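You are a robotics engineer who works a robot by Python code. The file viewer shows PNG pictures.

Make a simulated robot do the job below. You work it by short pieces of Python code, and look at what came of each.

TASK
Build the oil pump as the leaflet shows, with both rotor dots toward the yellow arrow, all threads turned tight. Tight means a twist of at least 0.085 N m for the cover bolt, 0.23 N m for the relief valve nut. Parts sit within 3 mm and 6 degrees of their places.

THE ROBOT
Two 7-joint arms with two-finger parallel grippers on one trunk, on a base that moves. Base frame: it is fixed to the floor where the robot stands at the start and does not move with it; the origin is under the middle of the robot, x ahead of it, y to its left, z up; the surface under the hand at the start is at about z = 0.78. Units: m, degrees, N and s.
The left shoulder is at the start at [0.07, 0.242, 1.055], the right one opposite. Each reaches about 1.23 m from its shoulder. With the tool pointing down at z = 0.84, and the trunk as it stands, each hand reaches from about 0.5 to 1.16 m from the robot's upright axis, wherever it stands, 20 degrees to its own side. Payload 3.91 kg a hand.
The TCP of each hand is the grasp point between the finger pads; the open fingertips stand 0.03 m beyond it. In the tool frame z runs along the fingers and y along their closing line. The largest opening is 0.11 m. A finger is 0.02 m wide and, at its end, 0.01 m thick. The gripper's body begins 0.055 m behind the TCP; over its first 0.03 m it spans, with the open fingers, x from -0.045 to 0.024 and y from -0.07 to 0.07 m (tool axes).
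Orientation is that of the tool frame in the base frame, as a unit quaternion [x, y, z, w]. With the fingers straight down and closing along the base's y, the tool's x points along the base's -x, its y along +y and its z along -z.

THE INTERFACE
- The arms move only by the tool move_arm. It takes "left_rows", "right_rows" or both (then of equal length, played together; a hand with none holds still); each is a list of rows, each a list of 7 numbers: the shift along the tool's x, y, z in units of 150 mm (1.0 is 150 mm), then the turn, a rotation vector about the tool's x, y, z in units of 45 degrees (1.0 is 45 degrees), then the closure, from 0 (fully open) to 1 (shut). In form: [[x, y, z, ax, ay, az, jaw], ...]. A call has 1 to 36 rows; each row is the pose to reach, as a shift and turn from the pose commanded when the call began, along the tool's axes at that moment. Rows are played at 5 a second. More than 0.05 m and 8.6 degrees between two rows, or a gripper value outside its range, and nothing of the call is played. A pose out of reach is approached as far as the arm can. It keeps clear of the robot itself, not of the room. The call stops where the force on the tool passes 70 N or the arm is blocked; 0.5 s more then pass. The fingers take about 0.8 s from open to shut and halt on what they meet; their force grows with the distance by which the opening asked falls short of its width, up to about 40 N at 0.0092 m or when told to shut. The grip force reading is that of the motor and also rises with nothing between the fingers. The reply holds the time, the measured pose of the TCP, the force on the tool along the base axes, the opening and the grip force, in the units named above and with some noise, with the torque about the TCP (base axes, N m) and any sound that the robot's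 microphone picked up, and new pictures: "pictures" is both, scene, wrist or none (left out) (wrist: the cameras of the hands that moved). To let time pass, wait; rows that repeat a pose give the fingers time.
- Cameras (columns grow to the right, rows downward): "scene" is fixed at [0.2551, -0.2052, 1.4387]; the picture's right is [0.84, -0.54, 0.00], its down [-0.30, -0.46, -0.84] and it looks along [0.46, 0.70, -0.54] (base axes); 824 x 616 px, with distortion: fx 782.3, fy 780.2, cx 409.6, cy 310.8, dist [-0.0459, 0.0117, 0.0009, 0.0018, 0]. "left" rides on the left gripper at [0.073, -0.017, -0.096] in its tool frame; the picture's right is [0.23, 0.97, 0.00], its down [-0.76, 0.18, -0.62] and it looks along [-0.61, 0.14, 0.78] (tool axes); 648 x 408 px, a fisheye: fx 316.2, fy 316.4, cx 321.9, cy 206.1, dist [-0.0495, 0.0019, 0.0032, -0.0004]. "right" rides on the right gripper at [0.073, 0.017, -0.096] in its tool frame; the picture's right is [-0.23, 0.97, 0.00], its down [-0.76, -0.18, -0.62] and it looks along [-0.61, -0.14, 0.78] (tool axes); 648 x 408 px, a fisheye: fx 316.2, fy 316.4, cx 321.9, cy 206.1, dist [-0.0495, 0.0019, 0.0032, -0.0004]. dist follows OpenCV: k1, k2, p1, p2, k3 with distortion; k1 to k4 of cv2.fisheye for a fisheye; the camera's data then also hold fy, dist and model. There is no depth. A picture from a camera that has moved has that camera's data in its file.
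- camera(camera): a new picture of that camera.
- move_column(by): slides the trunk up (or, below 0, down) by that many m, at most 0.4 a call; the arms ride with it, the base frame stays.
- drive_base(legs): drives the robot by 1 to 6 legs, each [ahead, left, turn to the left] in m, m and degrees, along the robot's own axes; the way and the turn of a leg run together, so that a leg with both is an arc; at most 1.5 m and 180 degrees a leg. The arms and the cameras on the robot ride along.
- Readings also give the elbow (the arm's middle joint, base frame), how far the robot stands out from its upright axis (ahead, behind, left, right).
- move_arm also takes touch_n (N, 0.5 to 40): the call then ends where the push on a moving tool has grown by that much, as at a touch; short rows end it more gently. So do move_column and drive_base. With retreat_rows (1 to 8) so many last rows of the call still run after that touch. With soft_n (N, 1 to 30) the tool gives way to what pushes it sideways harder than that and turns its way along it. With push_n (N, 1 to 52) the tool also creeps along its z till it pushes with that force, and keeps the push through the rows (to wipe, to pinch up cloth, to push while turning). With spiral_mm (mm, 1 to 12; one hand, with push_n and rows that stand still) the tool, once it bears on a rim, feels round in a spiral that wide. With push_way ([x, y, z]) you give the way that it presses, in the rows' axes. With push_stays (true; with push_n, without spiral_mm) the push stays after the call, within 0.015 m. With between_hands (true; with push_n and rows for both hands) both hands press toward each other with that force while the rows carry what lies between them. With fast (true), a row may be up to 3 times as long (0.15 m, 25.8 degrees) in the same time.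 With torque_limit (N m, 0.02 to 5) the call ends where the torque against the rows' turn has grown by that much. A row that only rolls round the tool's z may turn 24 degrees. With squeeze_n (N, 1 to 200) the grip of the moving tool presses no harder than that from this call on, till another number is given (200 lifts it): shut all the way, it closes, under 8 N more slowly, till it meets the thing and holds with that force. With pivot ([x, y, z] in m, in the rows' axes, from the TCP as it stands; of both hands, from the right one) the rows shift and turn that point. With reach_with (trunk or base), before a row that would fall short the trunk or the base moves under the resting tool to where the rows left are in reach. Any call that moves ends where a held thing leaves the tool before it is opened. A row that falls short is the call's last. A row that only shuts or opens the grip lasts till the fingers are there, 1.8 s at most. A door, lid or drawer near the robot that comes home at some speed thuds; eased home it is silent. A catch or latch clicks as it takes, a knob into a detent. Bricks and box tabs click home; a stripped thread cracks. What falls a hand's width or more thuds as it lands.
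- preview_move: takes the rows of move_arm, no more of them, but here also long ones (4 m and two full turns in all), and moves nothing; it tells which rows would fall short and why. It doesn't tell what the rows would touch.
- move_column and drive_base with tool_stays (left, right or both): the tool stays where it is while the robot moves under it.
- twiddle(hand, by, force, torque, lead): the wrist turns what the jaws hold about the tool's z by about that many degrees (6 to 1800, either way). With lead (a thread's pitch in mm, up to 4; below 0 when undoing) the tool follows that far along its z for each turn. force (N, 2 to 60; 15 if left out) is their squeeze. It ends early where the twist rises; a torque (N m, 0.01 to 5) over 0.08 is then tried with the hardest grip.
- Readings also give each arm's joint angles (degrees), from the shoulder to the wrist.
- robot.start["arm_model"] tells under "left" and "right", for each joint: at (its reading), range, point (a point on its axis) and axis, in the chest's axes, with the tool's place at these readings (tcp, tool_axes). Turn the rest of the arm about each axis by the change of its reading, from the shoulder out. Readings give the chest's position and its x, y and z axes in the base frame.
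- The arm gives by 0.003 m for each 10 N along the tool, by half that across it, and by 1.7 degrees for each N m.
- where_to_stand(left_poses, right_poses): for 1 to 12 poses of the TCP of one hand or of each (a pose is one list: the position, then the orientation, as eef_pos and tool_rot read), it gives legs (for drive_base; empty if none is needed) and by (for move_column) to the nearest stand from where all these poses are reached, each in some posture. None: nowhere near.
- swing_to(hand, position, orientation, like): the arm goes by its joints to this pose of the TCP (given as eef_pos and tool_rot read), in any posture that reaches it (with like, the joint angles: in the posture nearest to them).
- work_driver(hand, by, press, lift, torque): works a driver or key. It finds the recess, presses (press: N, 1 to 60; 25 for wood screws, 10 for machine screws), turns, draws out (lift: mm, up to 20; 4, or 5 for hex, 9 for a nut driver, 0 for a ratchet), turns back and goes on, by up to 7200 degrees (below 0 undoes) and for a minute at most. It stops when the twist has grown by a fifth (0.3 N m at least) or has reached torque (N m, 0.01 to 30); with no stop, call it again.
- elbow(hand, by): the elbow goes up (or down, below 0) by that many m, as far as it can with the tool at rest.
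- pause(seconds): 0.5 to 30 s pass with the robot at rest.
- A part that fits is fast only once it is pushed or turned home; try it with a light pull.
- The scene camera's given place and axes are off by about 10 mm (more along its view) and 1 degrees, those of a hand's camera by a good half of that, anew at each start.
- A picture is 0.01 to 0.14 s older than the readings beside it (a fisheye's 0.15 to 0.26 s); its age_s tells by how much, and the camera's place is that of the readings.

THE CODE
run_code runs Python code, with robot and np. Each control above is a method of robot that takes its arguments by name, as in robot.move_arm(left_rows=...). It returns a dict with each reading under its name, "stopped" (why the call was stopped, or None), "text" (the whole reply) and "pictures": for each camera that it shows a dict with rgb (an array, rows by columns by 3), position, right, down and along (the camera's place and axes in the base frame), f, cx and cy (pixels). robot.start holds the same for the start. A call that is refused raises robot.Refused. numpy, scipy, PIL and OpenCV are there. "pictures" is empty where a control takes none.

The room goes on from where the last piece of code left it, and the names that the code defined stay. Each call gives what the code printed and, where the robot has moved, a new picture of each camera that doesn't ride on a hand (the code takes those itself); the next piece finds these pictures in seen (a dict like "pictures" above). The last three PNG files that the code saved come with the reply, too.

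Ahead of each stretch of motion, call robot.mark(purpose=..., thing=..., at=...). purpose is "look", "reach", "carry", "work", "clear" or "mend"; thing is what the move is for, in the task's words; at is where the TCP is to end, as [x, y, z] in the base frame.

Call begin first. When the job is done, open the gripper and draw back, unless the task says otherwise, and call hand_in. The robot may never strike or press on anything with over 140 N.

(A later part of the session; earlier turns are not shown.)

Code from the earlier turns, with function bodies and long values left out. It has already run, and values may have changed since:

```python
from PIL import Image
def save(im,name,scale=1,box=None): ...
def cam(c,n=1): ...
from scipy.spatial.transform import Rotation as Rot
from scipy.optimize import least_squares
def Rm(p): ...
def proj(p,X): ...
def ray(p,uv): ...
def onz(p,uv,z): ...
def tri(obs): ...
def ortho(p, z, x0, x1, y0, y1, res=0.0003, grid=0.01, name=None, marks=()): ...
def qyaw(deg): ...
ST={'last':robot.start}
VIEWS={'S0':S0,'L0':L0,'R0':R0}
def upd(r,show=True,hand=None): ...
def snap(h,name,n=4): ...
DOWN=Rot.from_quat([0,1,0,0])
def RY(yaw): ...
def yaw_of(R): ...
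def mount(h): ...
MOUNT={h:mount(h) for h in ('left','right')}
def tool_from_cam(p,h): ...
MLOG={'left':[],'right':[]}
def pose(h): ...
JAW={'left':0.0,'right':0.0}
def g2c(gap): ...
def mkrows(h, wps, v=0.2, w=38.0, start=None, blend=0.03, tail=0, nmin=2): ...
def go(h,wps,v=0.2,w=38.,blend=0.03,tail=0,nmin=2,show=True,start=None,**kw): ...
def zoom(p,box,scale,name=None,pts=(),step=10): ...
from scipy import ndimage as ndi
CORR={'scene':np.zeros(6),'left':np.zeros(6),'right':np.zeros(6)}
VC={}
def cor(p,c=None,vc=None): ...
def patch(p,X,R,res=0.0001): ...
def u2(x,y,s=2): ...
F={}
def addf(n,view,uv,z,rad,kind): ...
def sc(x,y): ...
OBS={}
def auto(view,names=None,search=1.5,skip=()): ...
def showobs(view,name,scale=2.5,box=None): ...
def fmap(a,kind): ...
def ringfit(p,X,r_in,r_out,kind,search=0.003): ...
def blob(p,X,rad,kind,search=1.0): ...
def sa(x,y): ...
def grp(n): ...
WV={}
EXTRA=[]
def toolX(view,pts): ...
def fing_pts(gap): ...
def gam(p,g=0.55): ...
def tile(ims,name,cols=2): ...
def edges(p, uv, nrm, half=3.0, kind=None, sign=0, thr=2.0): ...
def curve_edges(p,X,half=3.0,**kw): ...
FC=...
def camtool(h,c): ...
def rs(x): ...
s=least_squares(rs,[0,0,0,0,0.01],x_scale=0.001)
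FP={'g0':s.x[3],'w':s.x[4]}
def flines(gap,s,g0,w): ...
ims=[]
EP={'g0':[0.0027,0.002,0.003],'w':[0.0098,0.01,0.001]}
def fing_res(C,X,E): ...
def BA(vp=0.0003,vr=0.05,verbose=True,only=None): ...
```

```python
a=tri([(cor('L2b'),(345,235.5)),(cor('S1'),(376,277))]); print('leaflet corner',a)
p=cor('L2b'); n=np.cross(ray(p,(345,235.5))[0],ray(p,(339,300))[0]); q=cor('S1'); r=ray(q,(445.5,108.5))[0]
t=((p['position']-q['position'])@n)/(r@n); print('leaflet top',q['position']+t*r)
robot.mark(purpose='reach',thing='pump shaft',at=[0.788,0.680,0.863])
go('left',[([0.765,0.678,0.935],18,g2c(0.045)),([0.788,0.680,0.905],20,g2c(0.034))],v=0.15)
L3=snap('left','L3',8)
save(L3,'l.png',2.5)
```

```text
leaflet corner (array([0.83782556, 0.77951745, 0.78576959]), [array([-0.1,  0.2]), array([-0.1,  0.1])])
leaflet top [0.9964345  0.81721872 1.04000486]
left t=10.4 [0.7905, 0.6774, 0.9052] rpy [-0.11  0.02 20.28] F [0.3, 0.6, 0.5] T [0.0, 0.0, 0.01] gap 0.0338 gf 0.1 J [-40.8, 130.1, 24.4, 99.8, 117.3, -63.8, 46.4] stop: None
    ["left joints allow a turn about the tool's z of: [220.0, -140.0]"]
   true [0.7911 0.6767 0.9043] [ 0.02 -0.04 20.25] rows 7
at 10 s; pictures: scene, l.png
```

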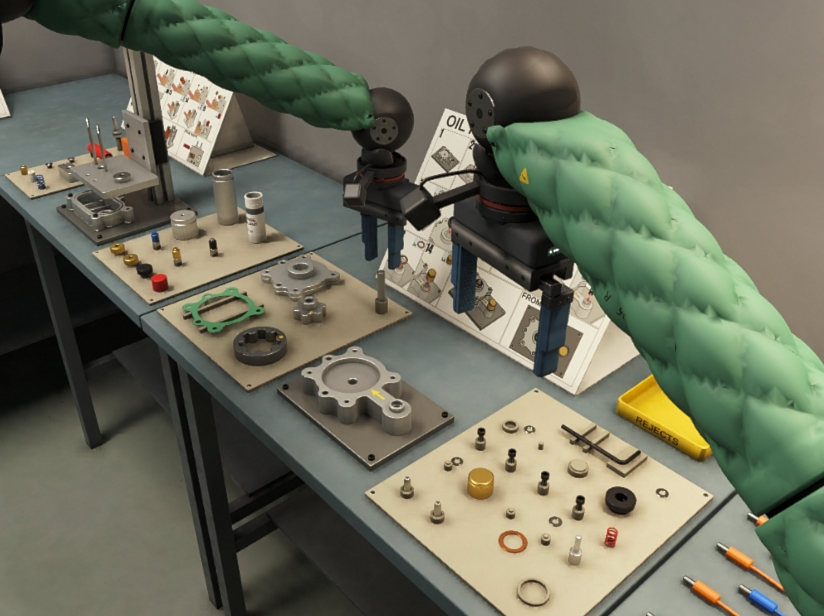

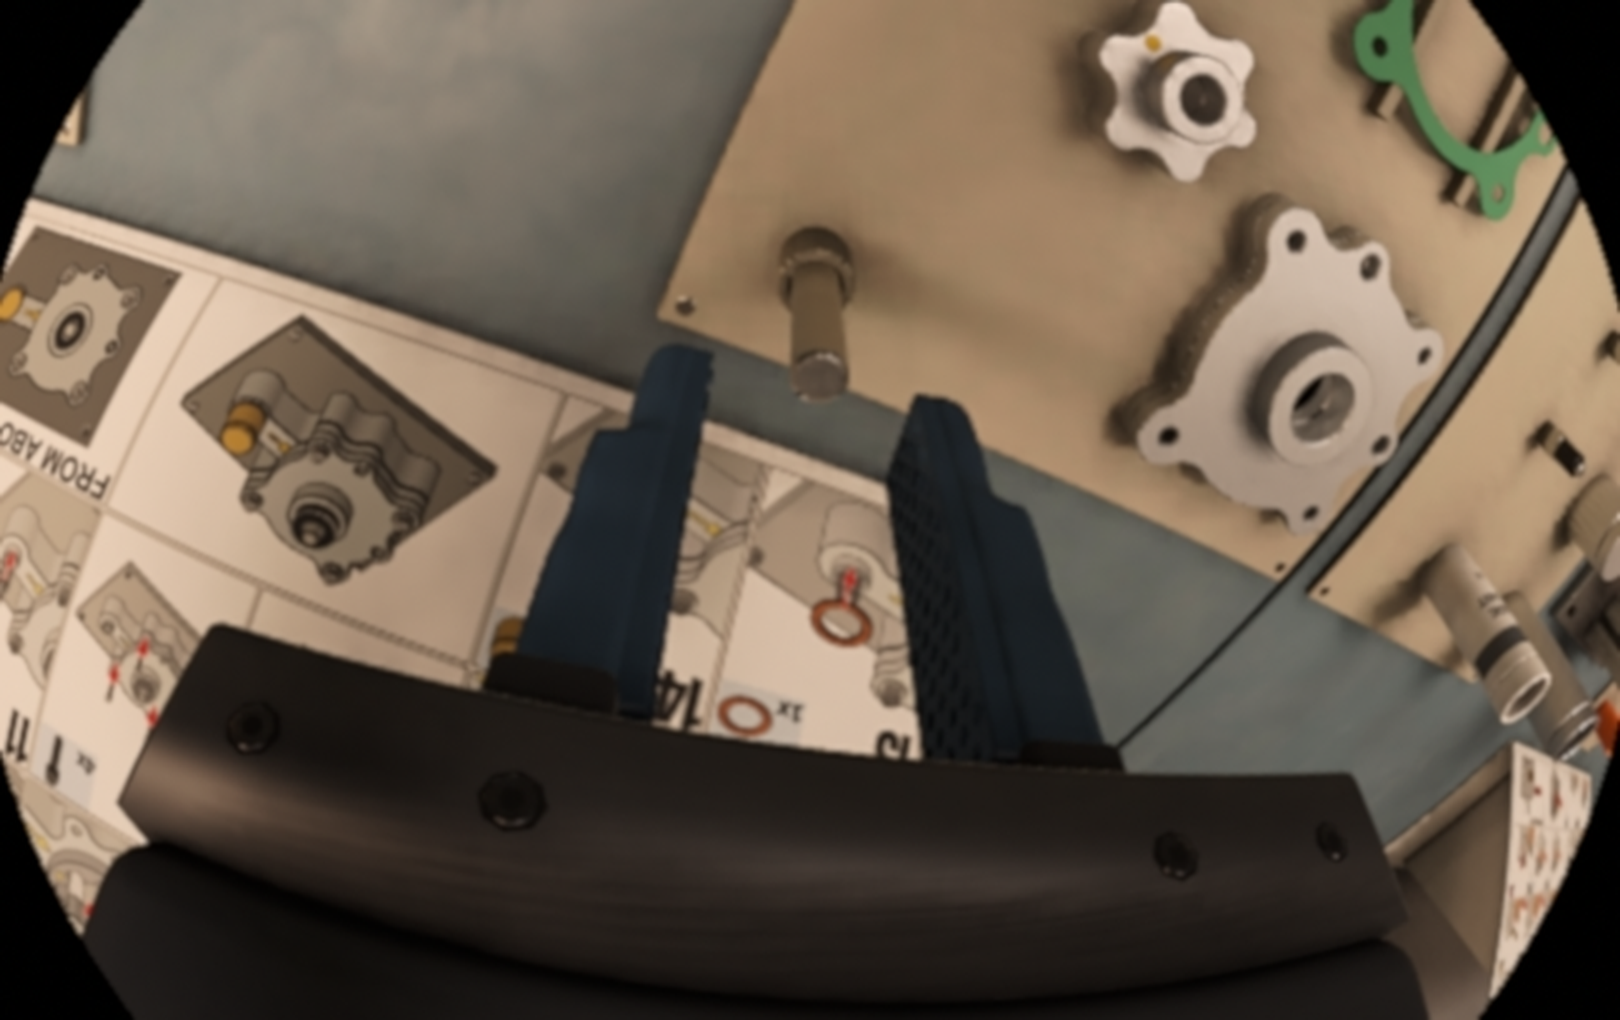

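```python
auto('L3',['di','G3','G4','C1','Cd1','C2','Cd2','C3','C4'],search=1.0)
p=camtool('left',CORR['left']); uv=np.concatenate([proj(p,X) for sd in(-1,1) for X in flines(VIEWS['L3']['gap'],sd,EP['g0'][0],EP['w'][0]).values()])
zoom(gam(L3),(250,80,410,220),9,'a.png',uv)
BA(only=['L3'])
print(np.round(proj(cor('L3'),[[0.78803,0.68002,0.85904],[0.78873,0.68043,0.8089]]),1))
```

```text
cost 42.3 n 132 {'g0': 3.38, 'w': 9.88}
scene [ 9.16  0.07 -2.04] [ 0.65  0.08 -0.62] sd [1.7  1.78 1.22] [0.08 0.08 0.07]
left [ 0.11 -1.39  5.12] [0.62 0.01 0.45] sd [0.22 0.29 1.29] [0.09 0.07 0.07]
right [ 0.95  1.26 -2.49] [-0.2   0.31  0.01] sd [0.34 0.43 1.3 ] [0.13 0.1  0.06]
L3 8 rms 0.13 [] (array([-0.01,  0.2 ,  0.3 ]), array([ 0.04, -0.  ,  0.  ]))
{'C': 0.8009, 'G': 0.795, 'H': 0.8192, 'P': 0.7915, 'SH': 0.8101, 'T': 0.7862, 'W': 0.7872, 'cu': 0.7863, 'di': 0.8037, 'do': 0.8042}
extra [array([ 0.6, -1.1,  0.1, -0.3,  0.5, -0. , -0.4,  0.6, -0.2,  0.9, -0.3, -1.7,  0.2,  0.4, -0.5,  1. , -0.1,  0.4,  0.6,  0.4,  0.2, -0.2, -0.6, -0.3])]
[[329.4 149.4]
 [327.1 114. ]]
at 10 s; pictures: a.png
```

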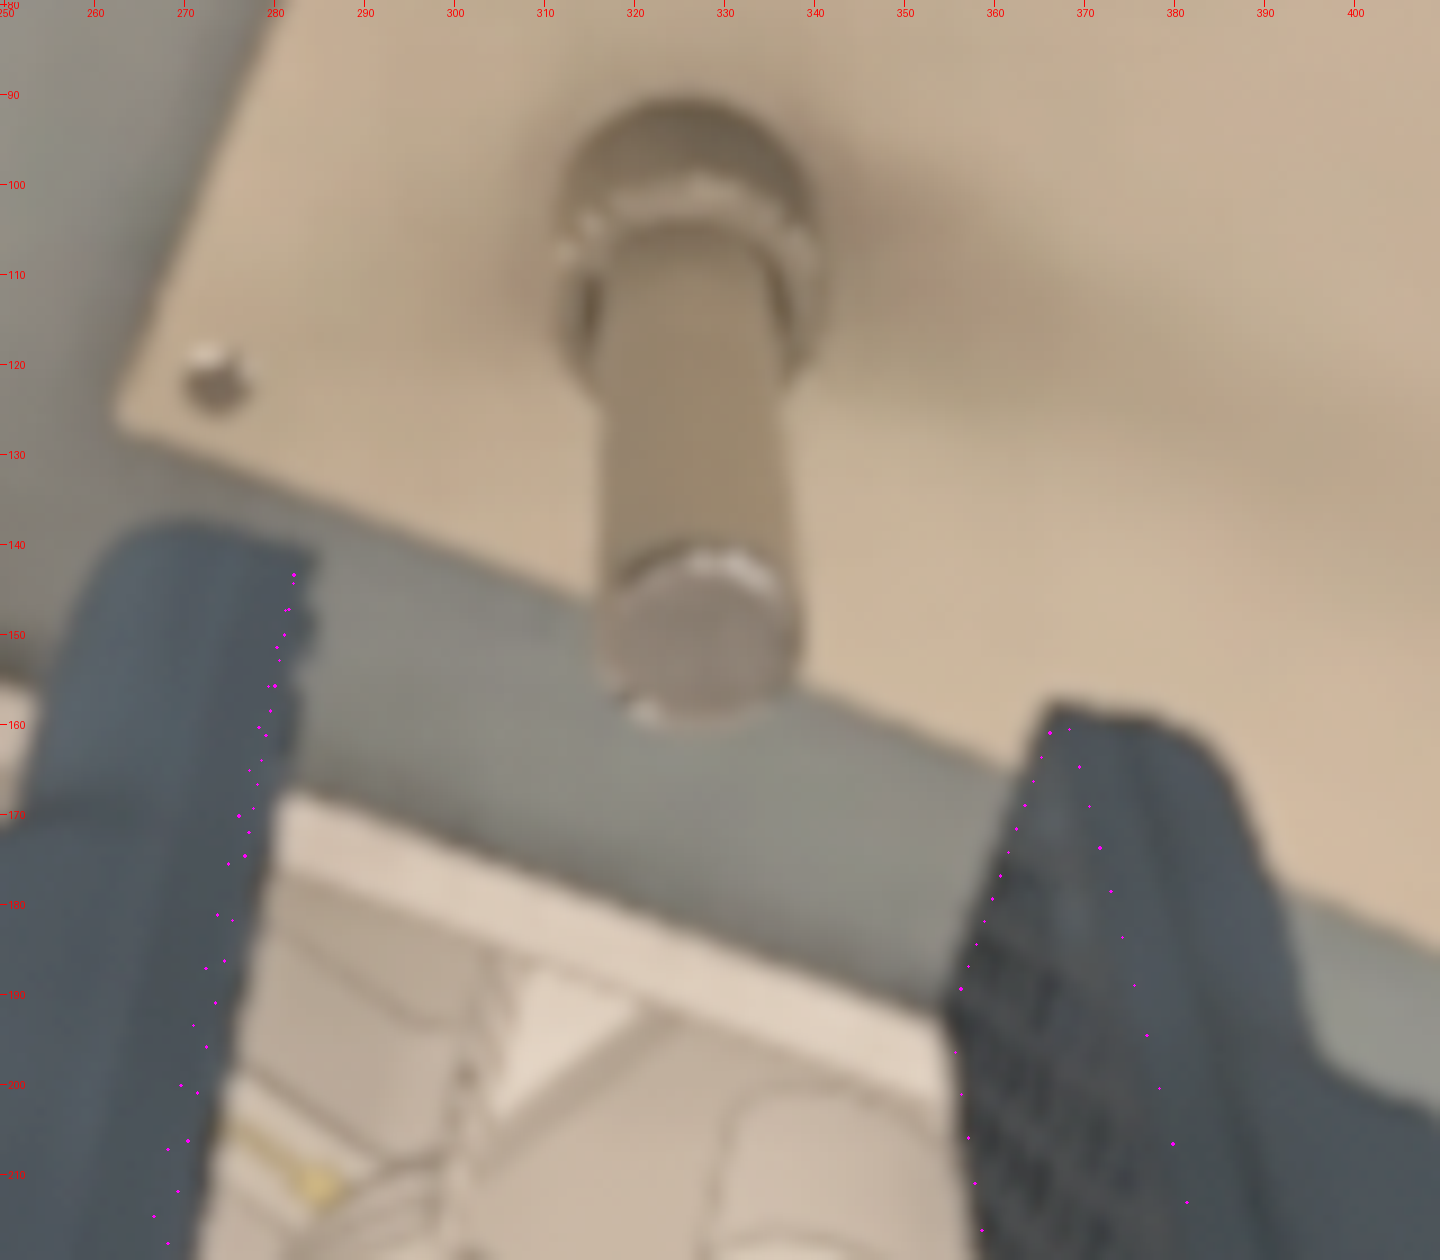

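```python
FC[('L3',-1)]=((283.6,140.2),None); FC[('L3',1)]=((366.4,156.8),(354.3,192))
def fing_res(C,X,E):
    out=[]
    pc={h:camtool(h,C[h]) for h in('left','right')}
    for (v,s),(a,b) in FC.items():
        y=s*(VIEWS[v]['gap']+E['g0'])/2; uv=proj(pc[VIEWS[v]['hand']],[[E['w'],y,0.03],[-E['w'],y,0.03]])
        if a is not None: out+=list((uv[0]-a)/0.7)
        if b is not None: out+=list((uv[1]-b)/np.array([0.7,1.5]))
    return np.array(out)
EXTRA[:]=[fing_res]
BA(only=['L3'])
T=tri([(cor('L2b'),(279.0,222.0)),(cor('S1'),(380.5,271.3)),(cor('L3'),(327.3,150.5))]); print('shaft top',T)
print('holder top',tri([(cor('L2b'),(284.0,191.5)),(cor('S1'),(381,299.3)),(cor('L3'),(326.4,113.5))]))
p=cor('L3',vc=np.zeros(6)); top=onz(p,(327.3,150.5),T[0][2]); print(top)
for h in MLOG: print(h,np.round([m[1] for m in MLOG[h]],4))
```

```text
cost 40.7 n 132 {'g0': 3.01, 'w': 9.79}
scene [ 9.85  0.14 -1.75] [ 0.65  0.06 -0.63] sd [1.6  1.68 1.11] [0.08 0.08 0.07]
left [ 0.13 -1.34  5.66] [0.64 0.01 0.42] sd [0.21 0.28 0.8 ] [0.09 0.07 0.07]
right [ 0.89  1.15 -1.95] [-0.23  0.33  0.02] sd [0.34 0.43 0.8 ] [0.13 0.09 0.06]
L3 8 rms 0.12 [] (array([-0.01,  0.18,  0.29]), array([ 0.04, -0.  ,  0.  ]))
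{'C': 0.8004, 'G': 0.7946, 'H': 0.8187, 'P': 0.791, 'SH': 0.8097, 'T': 0.7858, 'W': 0.7869, 'cu': 0.7859, 'di': 0.8033, 'do': 0.8037}
extra [array([ 0.5, -1.3, -0. , -0.3,  0.4,  0. , -0.3,  0.2, -0.1,  0.7, -0.3, -1. ,  0. ,  0.4, -0.6,  0.3, -0.1,  0.5,  0.4,  0.1,  0.3, -0.1, -0.5, -0.3, -0. ,
        0.2,  0.3,  0.2,  0.1,  0.2])]
shaft top (array([0.78945555, 0.68026744, 0.85688638]), [array([-0.1,  0.5]), array([0.2, 0.1]), array([ 0.8, -0.9])])
holder top (array([0.78948326, 0.68039414, 0.80700609]), [array([-0.1,  0. ]), array([-0.,  0.]), array([0. , 0.1])])
[0.78996053 0.6798349  0.85688638]
left [[ 0.0729 -0.0154 -0.0956]
 [ 0.0721 -0.0158 -0.0954]
 [ 0.0726 -0.0178 -0.0949]]
right [[ 0.0719  0.0146 -0.0962]]
at 10 s; pictures: none, as the robot has not moved
```

```python
go('left',[([0.7897,0.680,0.861],20,g2c(0.024))],v=0.07,tail=1)
L4=snap('left','L4',6)
zoom(gam(L4),(240,80,420,280),6,'a.png',proj(cor('L4'),[[0.7897,0.68,0.857]]));
```

```text
left t=11.7 [0.7901, 0.6796, 0.861] rpy [-0.11  0.02 20.15] F [0.1, -0.2, -0.5] T [-0.01, 0.0, 0.0] gap 0.0245 gf 0.0 J [-44.1, 129.9, 23.9, 99.7, 115.8, -60.6, 46.7] stop: None
    ["left joints allow a turn about the tool's z of: [220.0, -140.0]"]
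   true [0.7894 0.6814 0.8602] [-0.08  0.25 20.25] rows 6
at 12 s; pictures: scene, a.png
```

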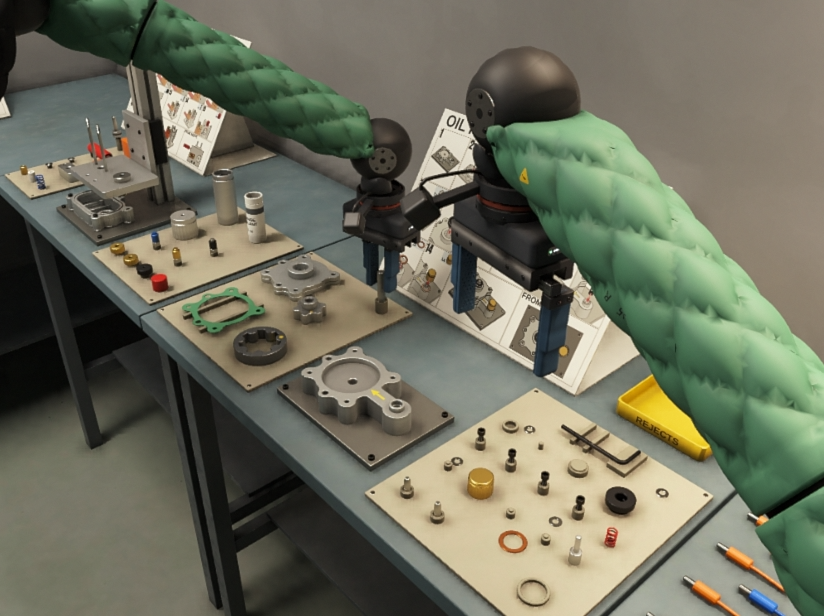

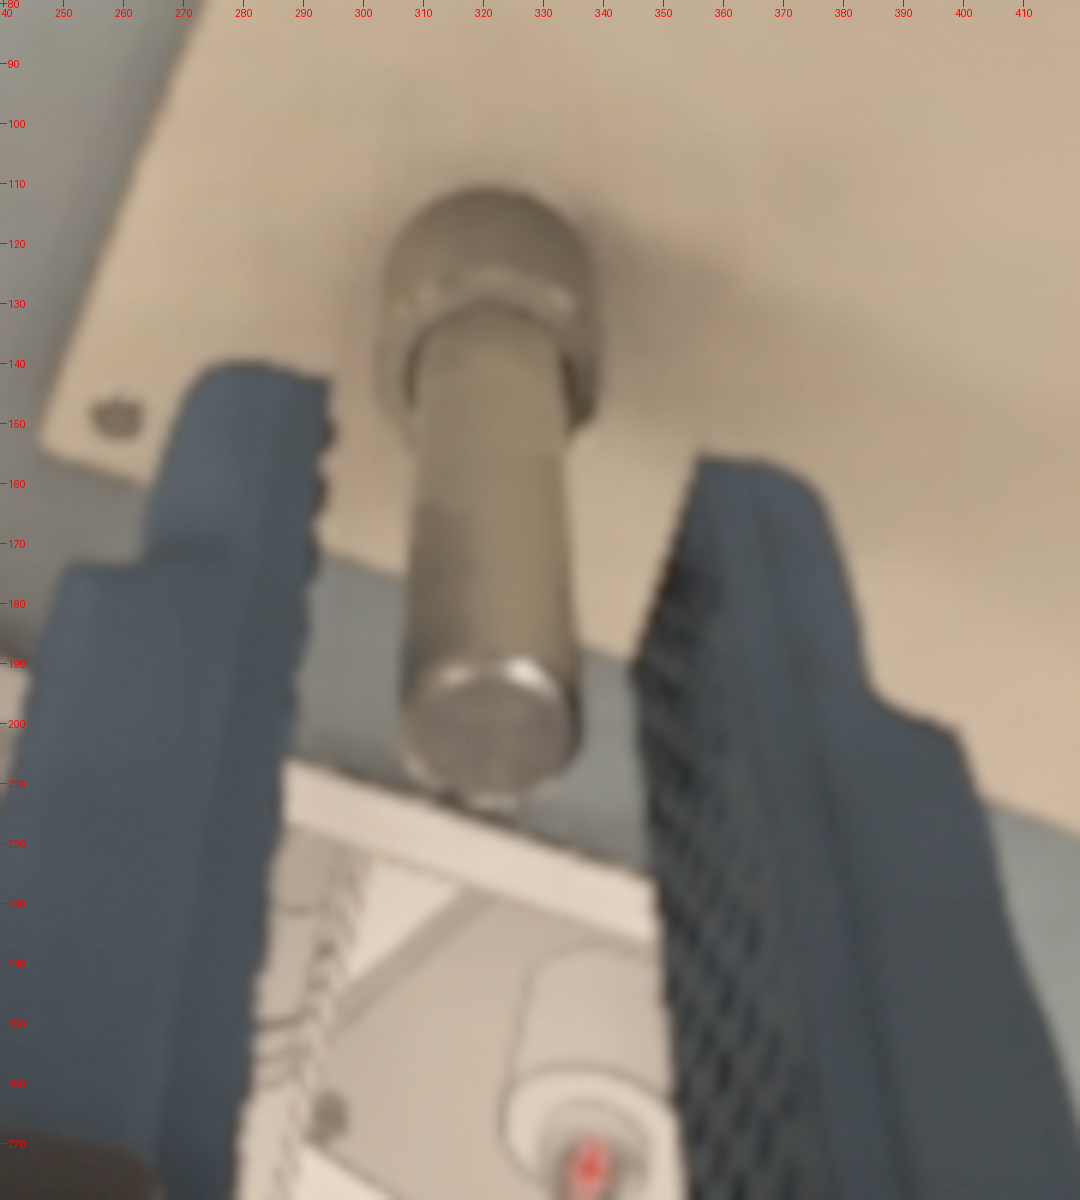

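```python
HIST=[]
_upd=upd
def upd(r,show=True,hand=None):
    _upd(r,show,hand)
    if 'left_eef_pos' in r:
        HIST.append({'t':r['clock'],**{h:(np.array(r[h+'_eef_pos']),Rot.from_quat(r[h+'_tool_rot']),)+tool_from_cam(robot.camera(camera=h)['pictures'][h],h) for h in('left','right')},'r':{k:v for k,v in r.items() if k not in('pictures',)}})
    return r
upd(ST['last'],False)
def grip(h,c=1.0,n=1,**kw):
    r=robot.move_arm(**{h+'_rows':[[0,0,0,0,0,0,c]]*n},**kw); JAW[h]=c
    return upd(r,True,h)
def rel(h,d,dyaw=0,c=None,**kw):
    p,R=pose(h); return go(h,[(p+np.array(d),Rot.from_euler('z',dyaw,degrees=True)*R,c)],**kw)
grip('left',1.0,squeeze_n=25)
L5=snap('left','L5',6)
robot.mark(purpose='carry',thing='pump shaft',at=[0.649,0.518,0.865])
p,R=pose('left')
go('left',[(p+[0,0,0.05],R),([0.70,0.575,0.925],RY(25))],v=0.13,blend=0.015)
L6=snap('left','L6',8)
for e in HIST: print(e['t'],e['right'][0],np.round(e['right'][2],4),np.round(e['right'][1].as_rotvec()*57.3,2),np.round(e['right'][3].as_rotvec()*57.3,2),'|',e['left'][0],np.round(e['left'][2],4))
save(L6,'l.png',2.5); zoom(gam(L5),(240,80,420,280),5,'a.png');
```

```text
left t=13.0 [0.7903, 0.6801, 0.8608] rpy [-0.17  0.38 20.15] F [-1.1, 0.8, 0.9] T [0.0, 0.02, 0.0] gap 0.0114 gf 25.9 J [-44.2, 129.9, 24.0, 99.5, 116.1, -60.7, 46.4] stop: None
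    ["left joints allow a turn about the tool's z of: [220.0, -140.0]"]
left t=15.2 [0.6998, 0.5763, 0.9242] rpy [ 0.31 -0.19 24.71] F [0.0, -0.1, 0.0] T [0.02, 0.01, -0.01] gap 0.0114 gf 25.5 J [-33.3, 132.1, 23.1, 115.9, 115.5, -61.2, 65.0] stop: None
    ["left joints allow a turn about the tool's z of: [240.0, -120.0]"]
   true [0.7002 0.577  0.9238] [ 0.27 -0.11 24.69] rows 9
11.7 [0.6603 0.2451 1.0629] [0.6606 0.2428 1.0635] [  -0.36 -179.9     0.18] [  -0.32 -179.9     0.21] | [0.7901 0.6796 0.861 ] [0.7894 0.6814 0.8602]
13.0 [0.6605 0.2454 1.0627] [0.6598 0.244  1.0629] [  -0.36 -179.9     0.18] [  -0.27 -179.91    0.23] | [0.7903 0.6801 0.8608] [0.7898 0.6803 0.8612]
15.2 [0.6606 0.2456 1.0627] [0.6599 0.2443 1.0629] [  -0.36 -179.9     0.18] [  -0.26 -179.89    0.24] | [0.6998 0.5763 0.9242] [0.7002 0.577  0.9238]
at 15 s; pictures: scene, l.png, a.png
```

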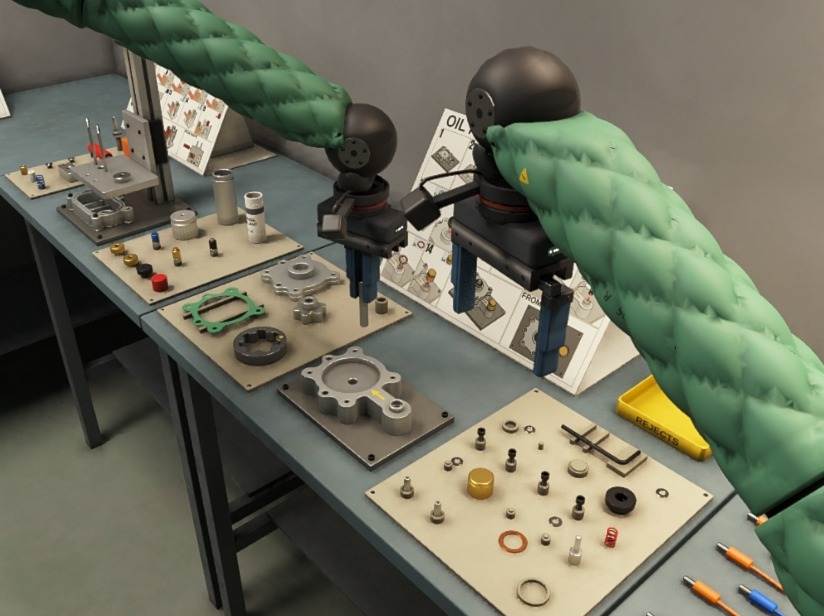

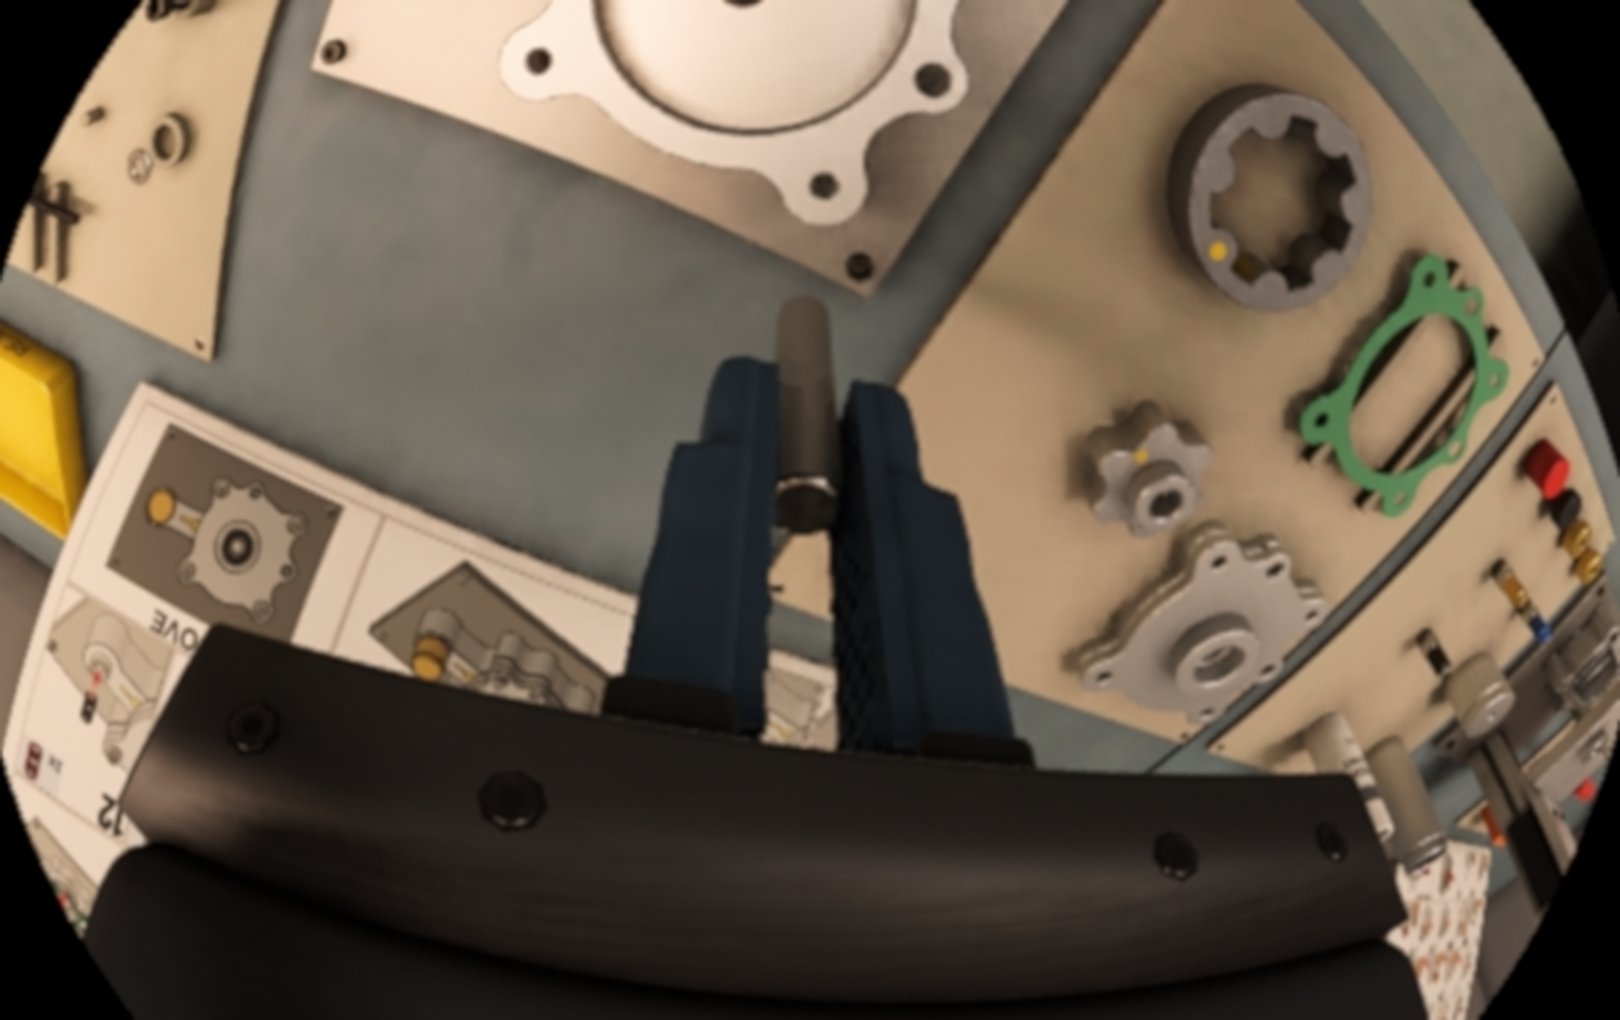

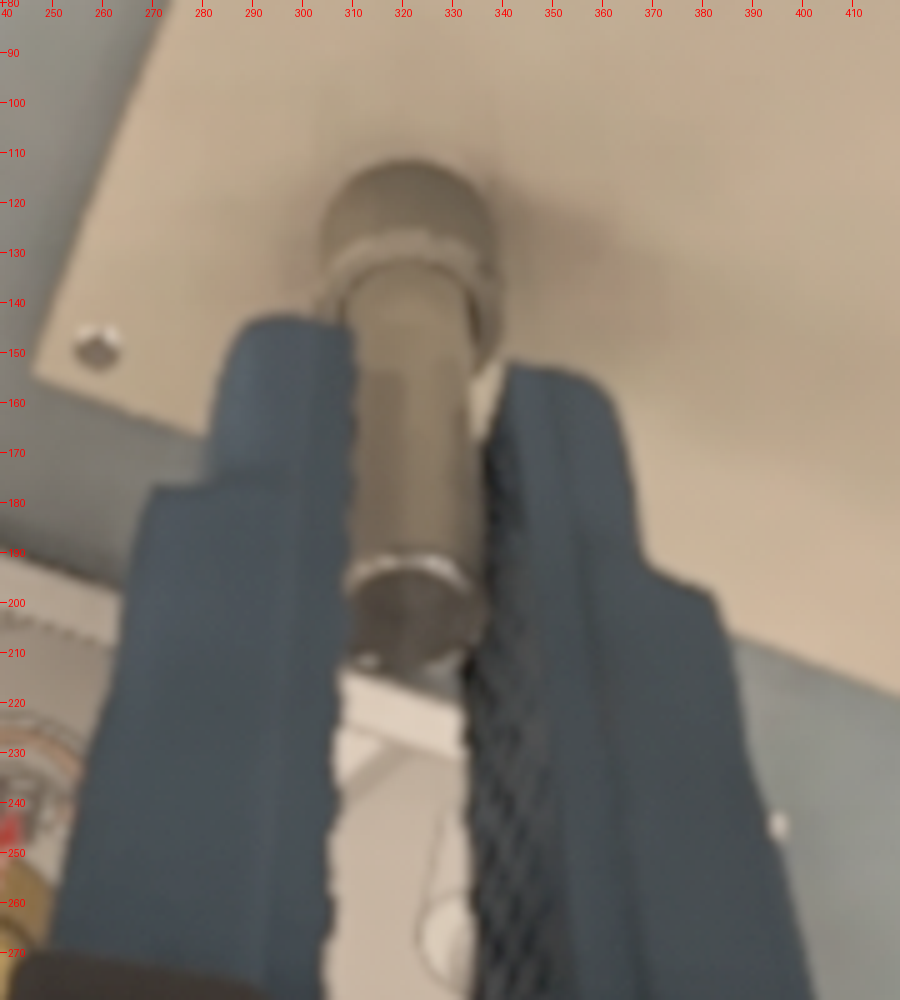

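```python
def setpose(p,wp=1.0,wr=0.5):
    h=p['hand']
    if 'raw' not in p: p['raw']={k:p[k].copy() for k in('position','right','down','along')}
    pc,Rc=tool_from_cam(p['raw'],h); Rt=Rot.from_quat(p['quat'])
    R=Rc*Rot.from_rotvec(wr*(Rc.inv()*Rt).as_rotvec()); t=pc+wp*(p['tcp']-pc)
    m,M=MOUNT[h]; p['position']=t+R.apply(m); p['right'],p['down'],p['along']=(R.as_matrix()@M).T
for k in('L0','R0'): VIEWS[k]['gap']=0.11
auto('L6',['H4','H3','D2','Pc','Pd','do','di','G1','G4','G3','C1','Cd1','C4','U3','W2'],search=1.0)
auto('L4',['di','C1','Cd1','C2','Cd2','C3','C4'],search=1.0)
for wp,wr in((0,0),(1,1),(1,0),(1,0.5)):
    for v in VIEWS.values():
        if 'hand' in v: setpose(v,wp,wr)
    print('---',wp,wr); BA(vp=0.0004,vr=0.06,only=['none'] if (wp,wr)!=(1,0.5) else None)
showobs('L6','a.png')
```

```text
--- 0 0
cost 51.9 n 153 {'g0': 3.31, 'w': 9.84}
scene [ 9.33 -1.03 -1.97] [ 0.6   0.05 -0.63] sd [1.51 1.56 1.14] [0.08 0.08 0.07]
left [ 0.02 -1.32  5.15] [0.63 0.05 0.44] sd [0.2  0.26 0.78] [0.08 0.06 0.07]
right [ 0.82  1.26 -2.41] [-0.2   0.37 -0.02] sd [0.35 0.42 0.79] [0.12 0.1  0.07]
{'C': 0.8006, 'G': 0.7949, 'H': 0.8192, 'P': 0.7915, 'SH': 0.8101, 'T': 0.7861, 'W': 0.7871, 'cu': 0.7863, 'di': 0.8038, 'do': 0.8042}
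extra [array([ 0.7, -1.2,  0.2, -0.3,  0.3, -0. , -0.5,  0.2, -0.1,  0.8, -0.3, -0.9,  0.1,  0.4, -0.6,  0.3, -0.2,  0.4,  0.4,  0.1,  0.2,  0. , -0.7, -0.1, -0.2,
        0.1,  0.7,  0.2,  0.4,  0.3])]
--- 1 1
cost 50.2 n 153 {'g0': 3.08, 'w': 9.82}
scene [ 8.34 -0.76  0.89] [ 0.63  0.09 -0.63] sd [1.5  1.55 1.14] [0.08 0.08 0.07]
left [-0.02 -1.53  5.51] [0.56 0.06 0.5 ] sd [0.2  0.26 0.78] [0.08 0.06 0.07]
right [ 1.19  1.   -2.1 ] [-0.3   0.23 -0.06] sd [0.35 0.42 0.78] [0.12 0.1  0.07]
{'C': 0.8015, 'G': 0.7958, 'H': 0.8201, 'P': 0.7924, 'SH': 0.811, 'T': 0.7871, 'W': 0.7879, 'cu': 0.7869, 'di': 0.8047, 'do': 0.805}
extra [array([ 0.5, -1. ,  0. , -0.2,  0.4, -0.2, -0.4,  0.1, -0.2,  0.9, -0.3, -0.8,  0.1,  0.2, -0.6,  0.3, -0.1,  0.2,  0.5, -0. ,  0.3, -0.1, -0.5, -0.2, -0.1,
        0.3,  0.4,  0.1,  0.2,  0.2])]
--- 1 0
cost 49.7 n 153 {'g0': 3.11, 'w': 9.82}
scene [ 8.09 -1.11  1.08] [ 0.62  0.1  -0.63] sd [1.5  1.55 1.14] [0.08 0.08 0.07]
left [ 0.02 -1.43  5.5 ] [0.6  0.05 0.46] sd [0.2  0.26 0.78] [0.08 0.06 0.07]
right [ 1.    1.05 -2.17] [-0.28  0.29  0.01] sd [0.35 0.42 0.78] [0.12 0.1  0.07]
{'C': 0.8017, 'G': 0.7959, 'H': 0.8203, 'P': 0.7926, 'SH': 0.8112, 'T': 0.7873, 'W': 0.7882, 'cu': 0.7872, 'di': 0.8049, 'do': 0.8053}
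extra [array([ 0.5, -1.1,  0. , -0.2,  0.4, -0.1, -0.4,  0.2, -0.2,  0.9, -0.3, -0.9,  0.1,  0.3, -0.6,  0.3, -0. ,  0.3,  0.6,  0.1,  0.2, -0.2, -0.6, -0.3, -0.1,
        0.2,  0.5,  0.2,  0.2,  0.2])]
--- 1 0.5
cost 47.5 n 153 {'g0': 3.09, 'w': 9.82}
scene [ 8.22 -0.94  0.99] [ 0.62  0.1  -0.63] sd [1.5  1.55 1.14] [0.08 0.08 0.07]
left [ 0.   -1.48  5.51] [0.58 0.05 0.48] sd [0.2  0.26 0.78] [0.08 0.06 0.07]
right [ 1.1   1.02 -2.13] [-0.29  0.26 -0.03] sd [0.35 0.42 0.78] [0.12 0.1  0.07]
L0 25 rms 0.19 [] (array([-0.16,  0.04, -0.14]), array([ 0.  ,  0.07, -0.04]))
L1 26 rms 0.14 [] (array([-0.28,  0.29, -0.2 ]), array([-0.02,  0.03,  0.08]))
L2b 21 rms 0.15 [] (array([ 0.18, -0.07, -0.61]), array([-0.02, -0.01, -0.03]))
L3 8 rms 0.13 [] (array([-0.1 , -0.51, -0.01]), array([-0.03,  0.01,  0.01]))
L4 6 rms 0.14 [] (array([-0.18,  0.31,  0.38]), array([0.03, 0.01, 0.  ]))
L6 15 rms 0.14 [] (array([0.61, 0.01, 0.47]), array([ 0.06, -0.08, -0.02]))
R0 10 rms 0.19 [] (array([-0.02, -0.08,  0.17]), array([-0.01, -0.  ,  0.  ]))
R1 11 rms 0.25 [] (array([-0.06,  0.02, -0.08]), array([ 0.01,  0.  , -0.01]))
S1 31 rms 0.18 [] 
{'C': 0.8016, 'G': 0.7958, 'H': 0.8202, 'P': 0.7925, 'SH': 0.8111, 'T': 0.7872, 'W': 0.788, 'cu': 0.7871, 'di': 0.8048, 'do': 0.8052}
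extra [array([ 0.5, -1. ,  0. , -0.2,  0.4, -0.2, -0.4,  0.1, -0.2,  0.9, -0.3, -0.9,  0.1,  0.3, -0.6,  0.3, -0. ,  0.3,  0.6,  0. ,  0.3, -0.1, -0.5, -0.2, -0.1,
        0.2,  0.5,  0.2,  0.2,  0.2])]
at 15 s; pictures: a.png
```

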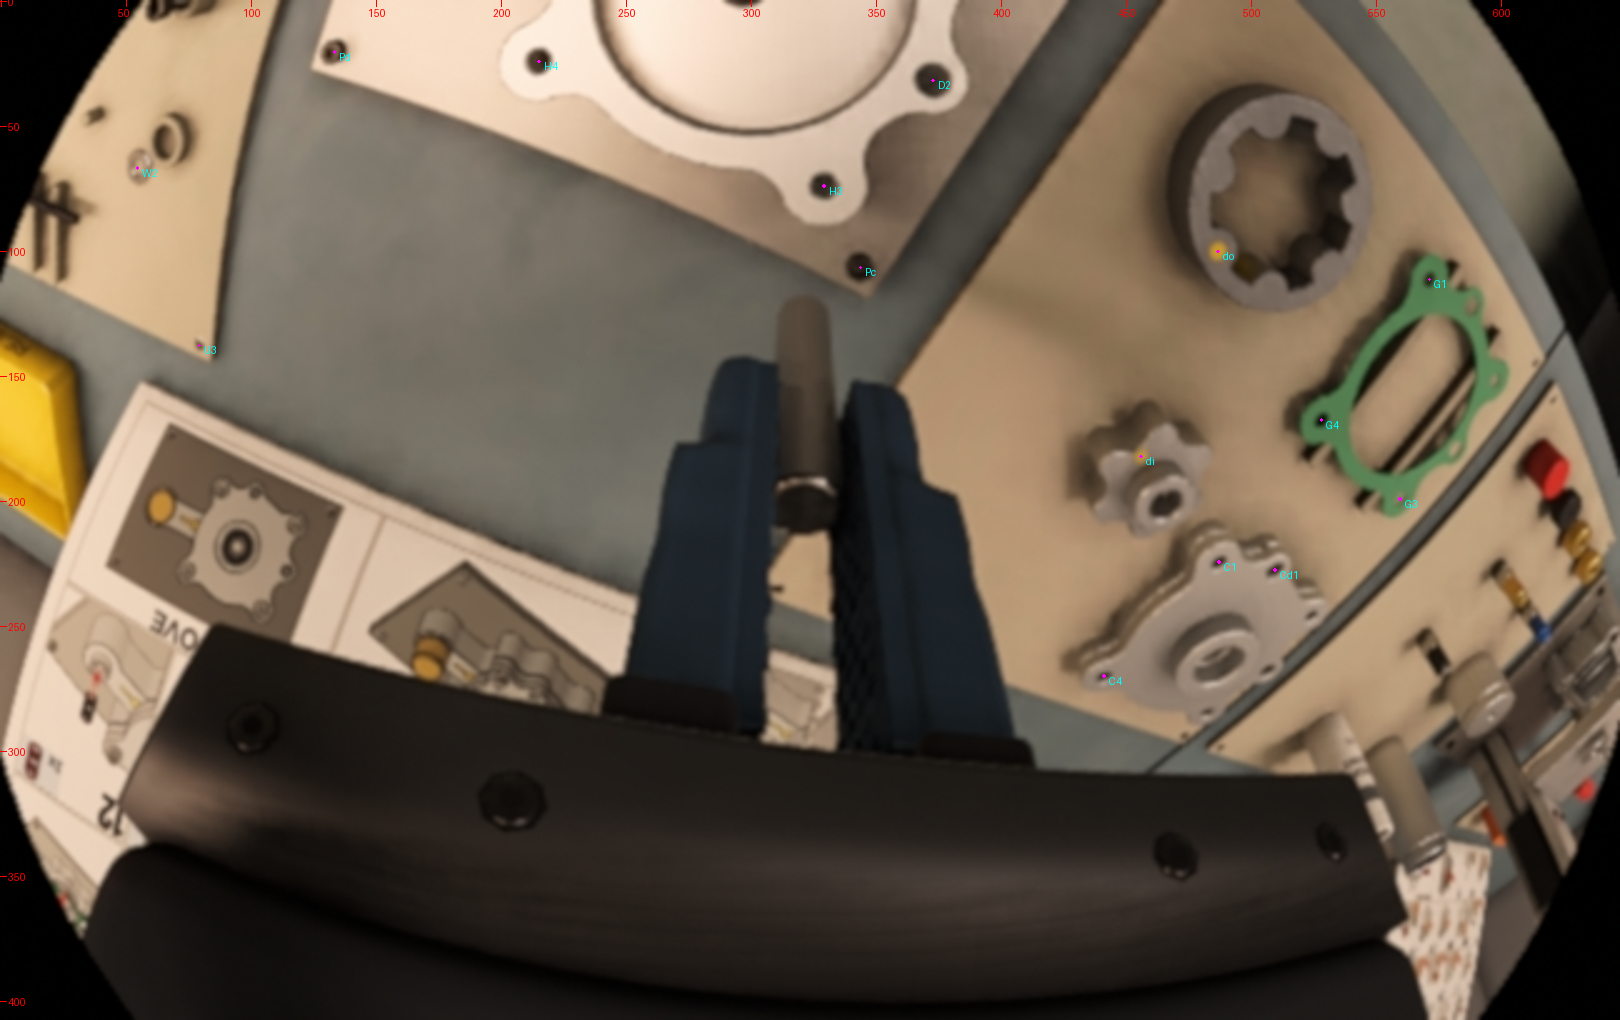

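```python
_snap=snap
def snap(h,name,n=6):
    p=_snap(h,name,n)
    if h!='scene': setpose(p,0.85,0.5); p['t']=ST['last']['clock']
    return p
for v in VIEWS.values():
    if 'hand' in v: setpose(v,0.85,0.5)
def pose(h):
    p=dict(robot.camera(camera=h)['pictures'][h]); r=ST['last']; p.update(hand=h,tcp=np.array(r[h+'_eef_pos']),quat=np.array(r[h+'_tool_rot']))
    setpose(p,0.85,0.5); return tool_from_cam(p,h)
def vtool(v):
    return tool_from_cam(cor(VIEWS[v],np.zeros(6),VC.get(v)),VIEWS[v]['hand'])
def pnp(v,names=None,search=0.8,vp=0.0005,vr=0.08,redo=True):
    if redo: VC.pop(v,None); auto(v,names,search)
    ns=[n for (w,n) in OBS if w==v and (names is None or n in names)]; X=np.array([F[n][0] for n in ns]); U=np.array([OBS[v,n] for n in ns])
    def res(x):
        e=(proj(cor(VIEWS[v],None,x),X)-U).ravel()/0.3
        return np.r_[e/(1+(e/2)**2)**0.25,x[:3]/vp,x[3:]/np.radians(vr)]
    s=least_squares(res,np.zeros(6),x_scale=0.001); VC[v]=s.x
    e=np.linalg.norm(proj(cor(v),X)-U,axis=1)
    for n,q in zip(ns,e):
        if q>2: OBS.pop((v,n))
    t,R=vtool(v)
    print(v,'pnp',np.round(s.x[:3]*1e3,2),np.round(np.degrees(s.x[3:]),2),{n:round(q,1) for n,q in zip(ns,e)},'tool',np.round(t,4),np.round((R*DOWN.inv()).as_euler('xyz',degrees=True),2))
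    return t,R
BA(vp=0.0004,vr=0.06,verbose=False)
top=tri([(cor('L2b'),(279.0,222.0)),(cor('S1'),(380.5,271.3)),(cor('L3'),(327.3,150.5)),(cor('L4'),(321.3,202.6))]); print(top)
auto('L5',['di','C1','Cd1','C2','Cd2','C3','C4'],search=1.0); setpose(VIEWS['L5'],0.85,0.5)
t,R=pnp('L5',['di','C1','Cd1','C2','Cd2','C3','C4'])
off=R.inv().apply(np.r_[top[0][:2],0.7872]-t); print('shaft bottom in tool',off,'SH',F['SH'][0])
SH=F['SH'][0].copy(); Rg=RY(25); off[1]=0
go('left',[(np.r_[SH[:2]+[0.012,0.014],0.834]-Rg.apply(off),Rg),(np.r_[SH[:2],0.818]-Rg.apply(off),Rg)],v=0.1,tail=1)
L7=snap('left','L7',8)
save(L7,'l.png',2.5)
```

```text
(array([0.78857639, 0.67974601, 0.85800101]), [array([-0. ,  0.8]), array([ 0.3, -0. ]), array([ 0.4, -0.9]), array([ 0.8, -1.3])])
L5 pnp [-0.26 -0.58  0.47] [ 0.06 -0.04  0.03] {'C1': 0.3, 'Cd1': 0.3, 'C2': 0.1, 'Cd2': 0.4, 'C3': 0.5, 'C4': 0.5, 'di': 0.3} tool [0.79   0.6797 0.8614] [-0.17  0.32 20.21]
shaft bottom in tool [0.00091641 0.00078059 0.07421278] SH [0.64733744 0.51802526 0.81094152]
left t=17.0 [0.6481, 0.5164, 0.8923] rpy [ 0.06 -0.25 24.96] F [0.3, -1.0, -0.6] T [0.0, 0.0, 0.0] gap 0.0114 gf 25.2 J [-35.7, 132.4, 25.9, 124.4, 110.1, -58.0, 76.6] stop: None
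    ["left joints allow a turn about the tool's z of: [250.0, -100.0]"]
   true [0.648  0.5164 0.8924] [ 0.01 -0.19 24.99] rows 7
at 17 s; pictures: scene, l.png
```

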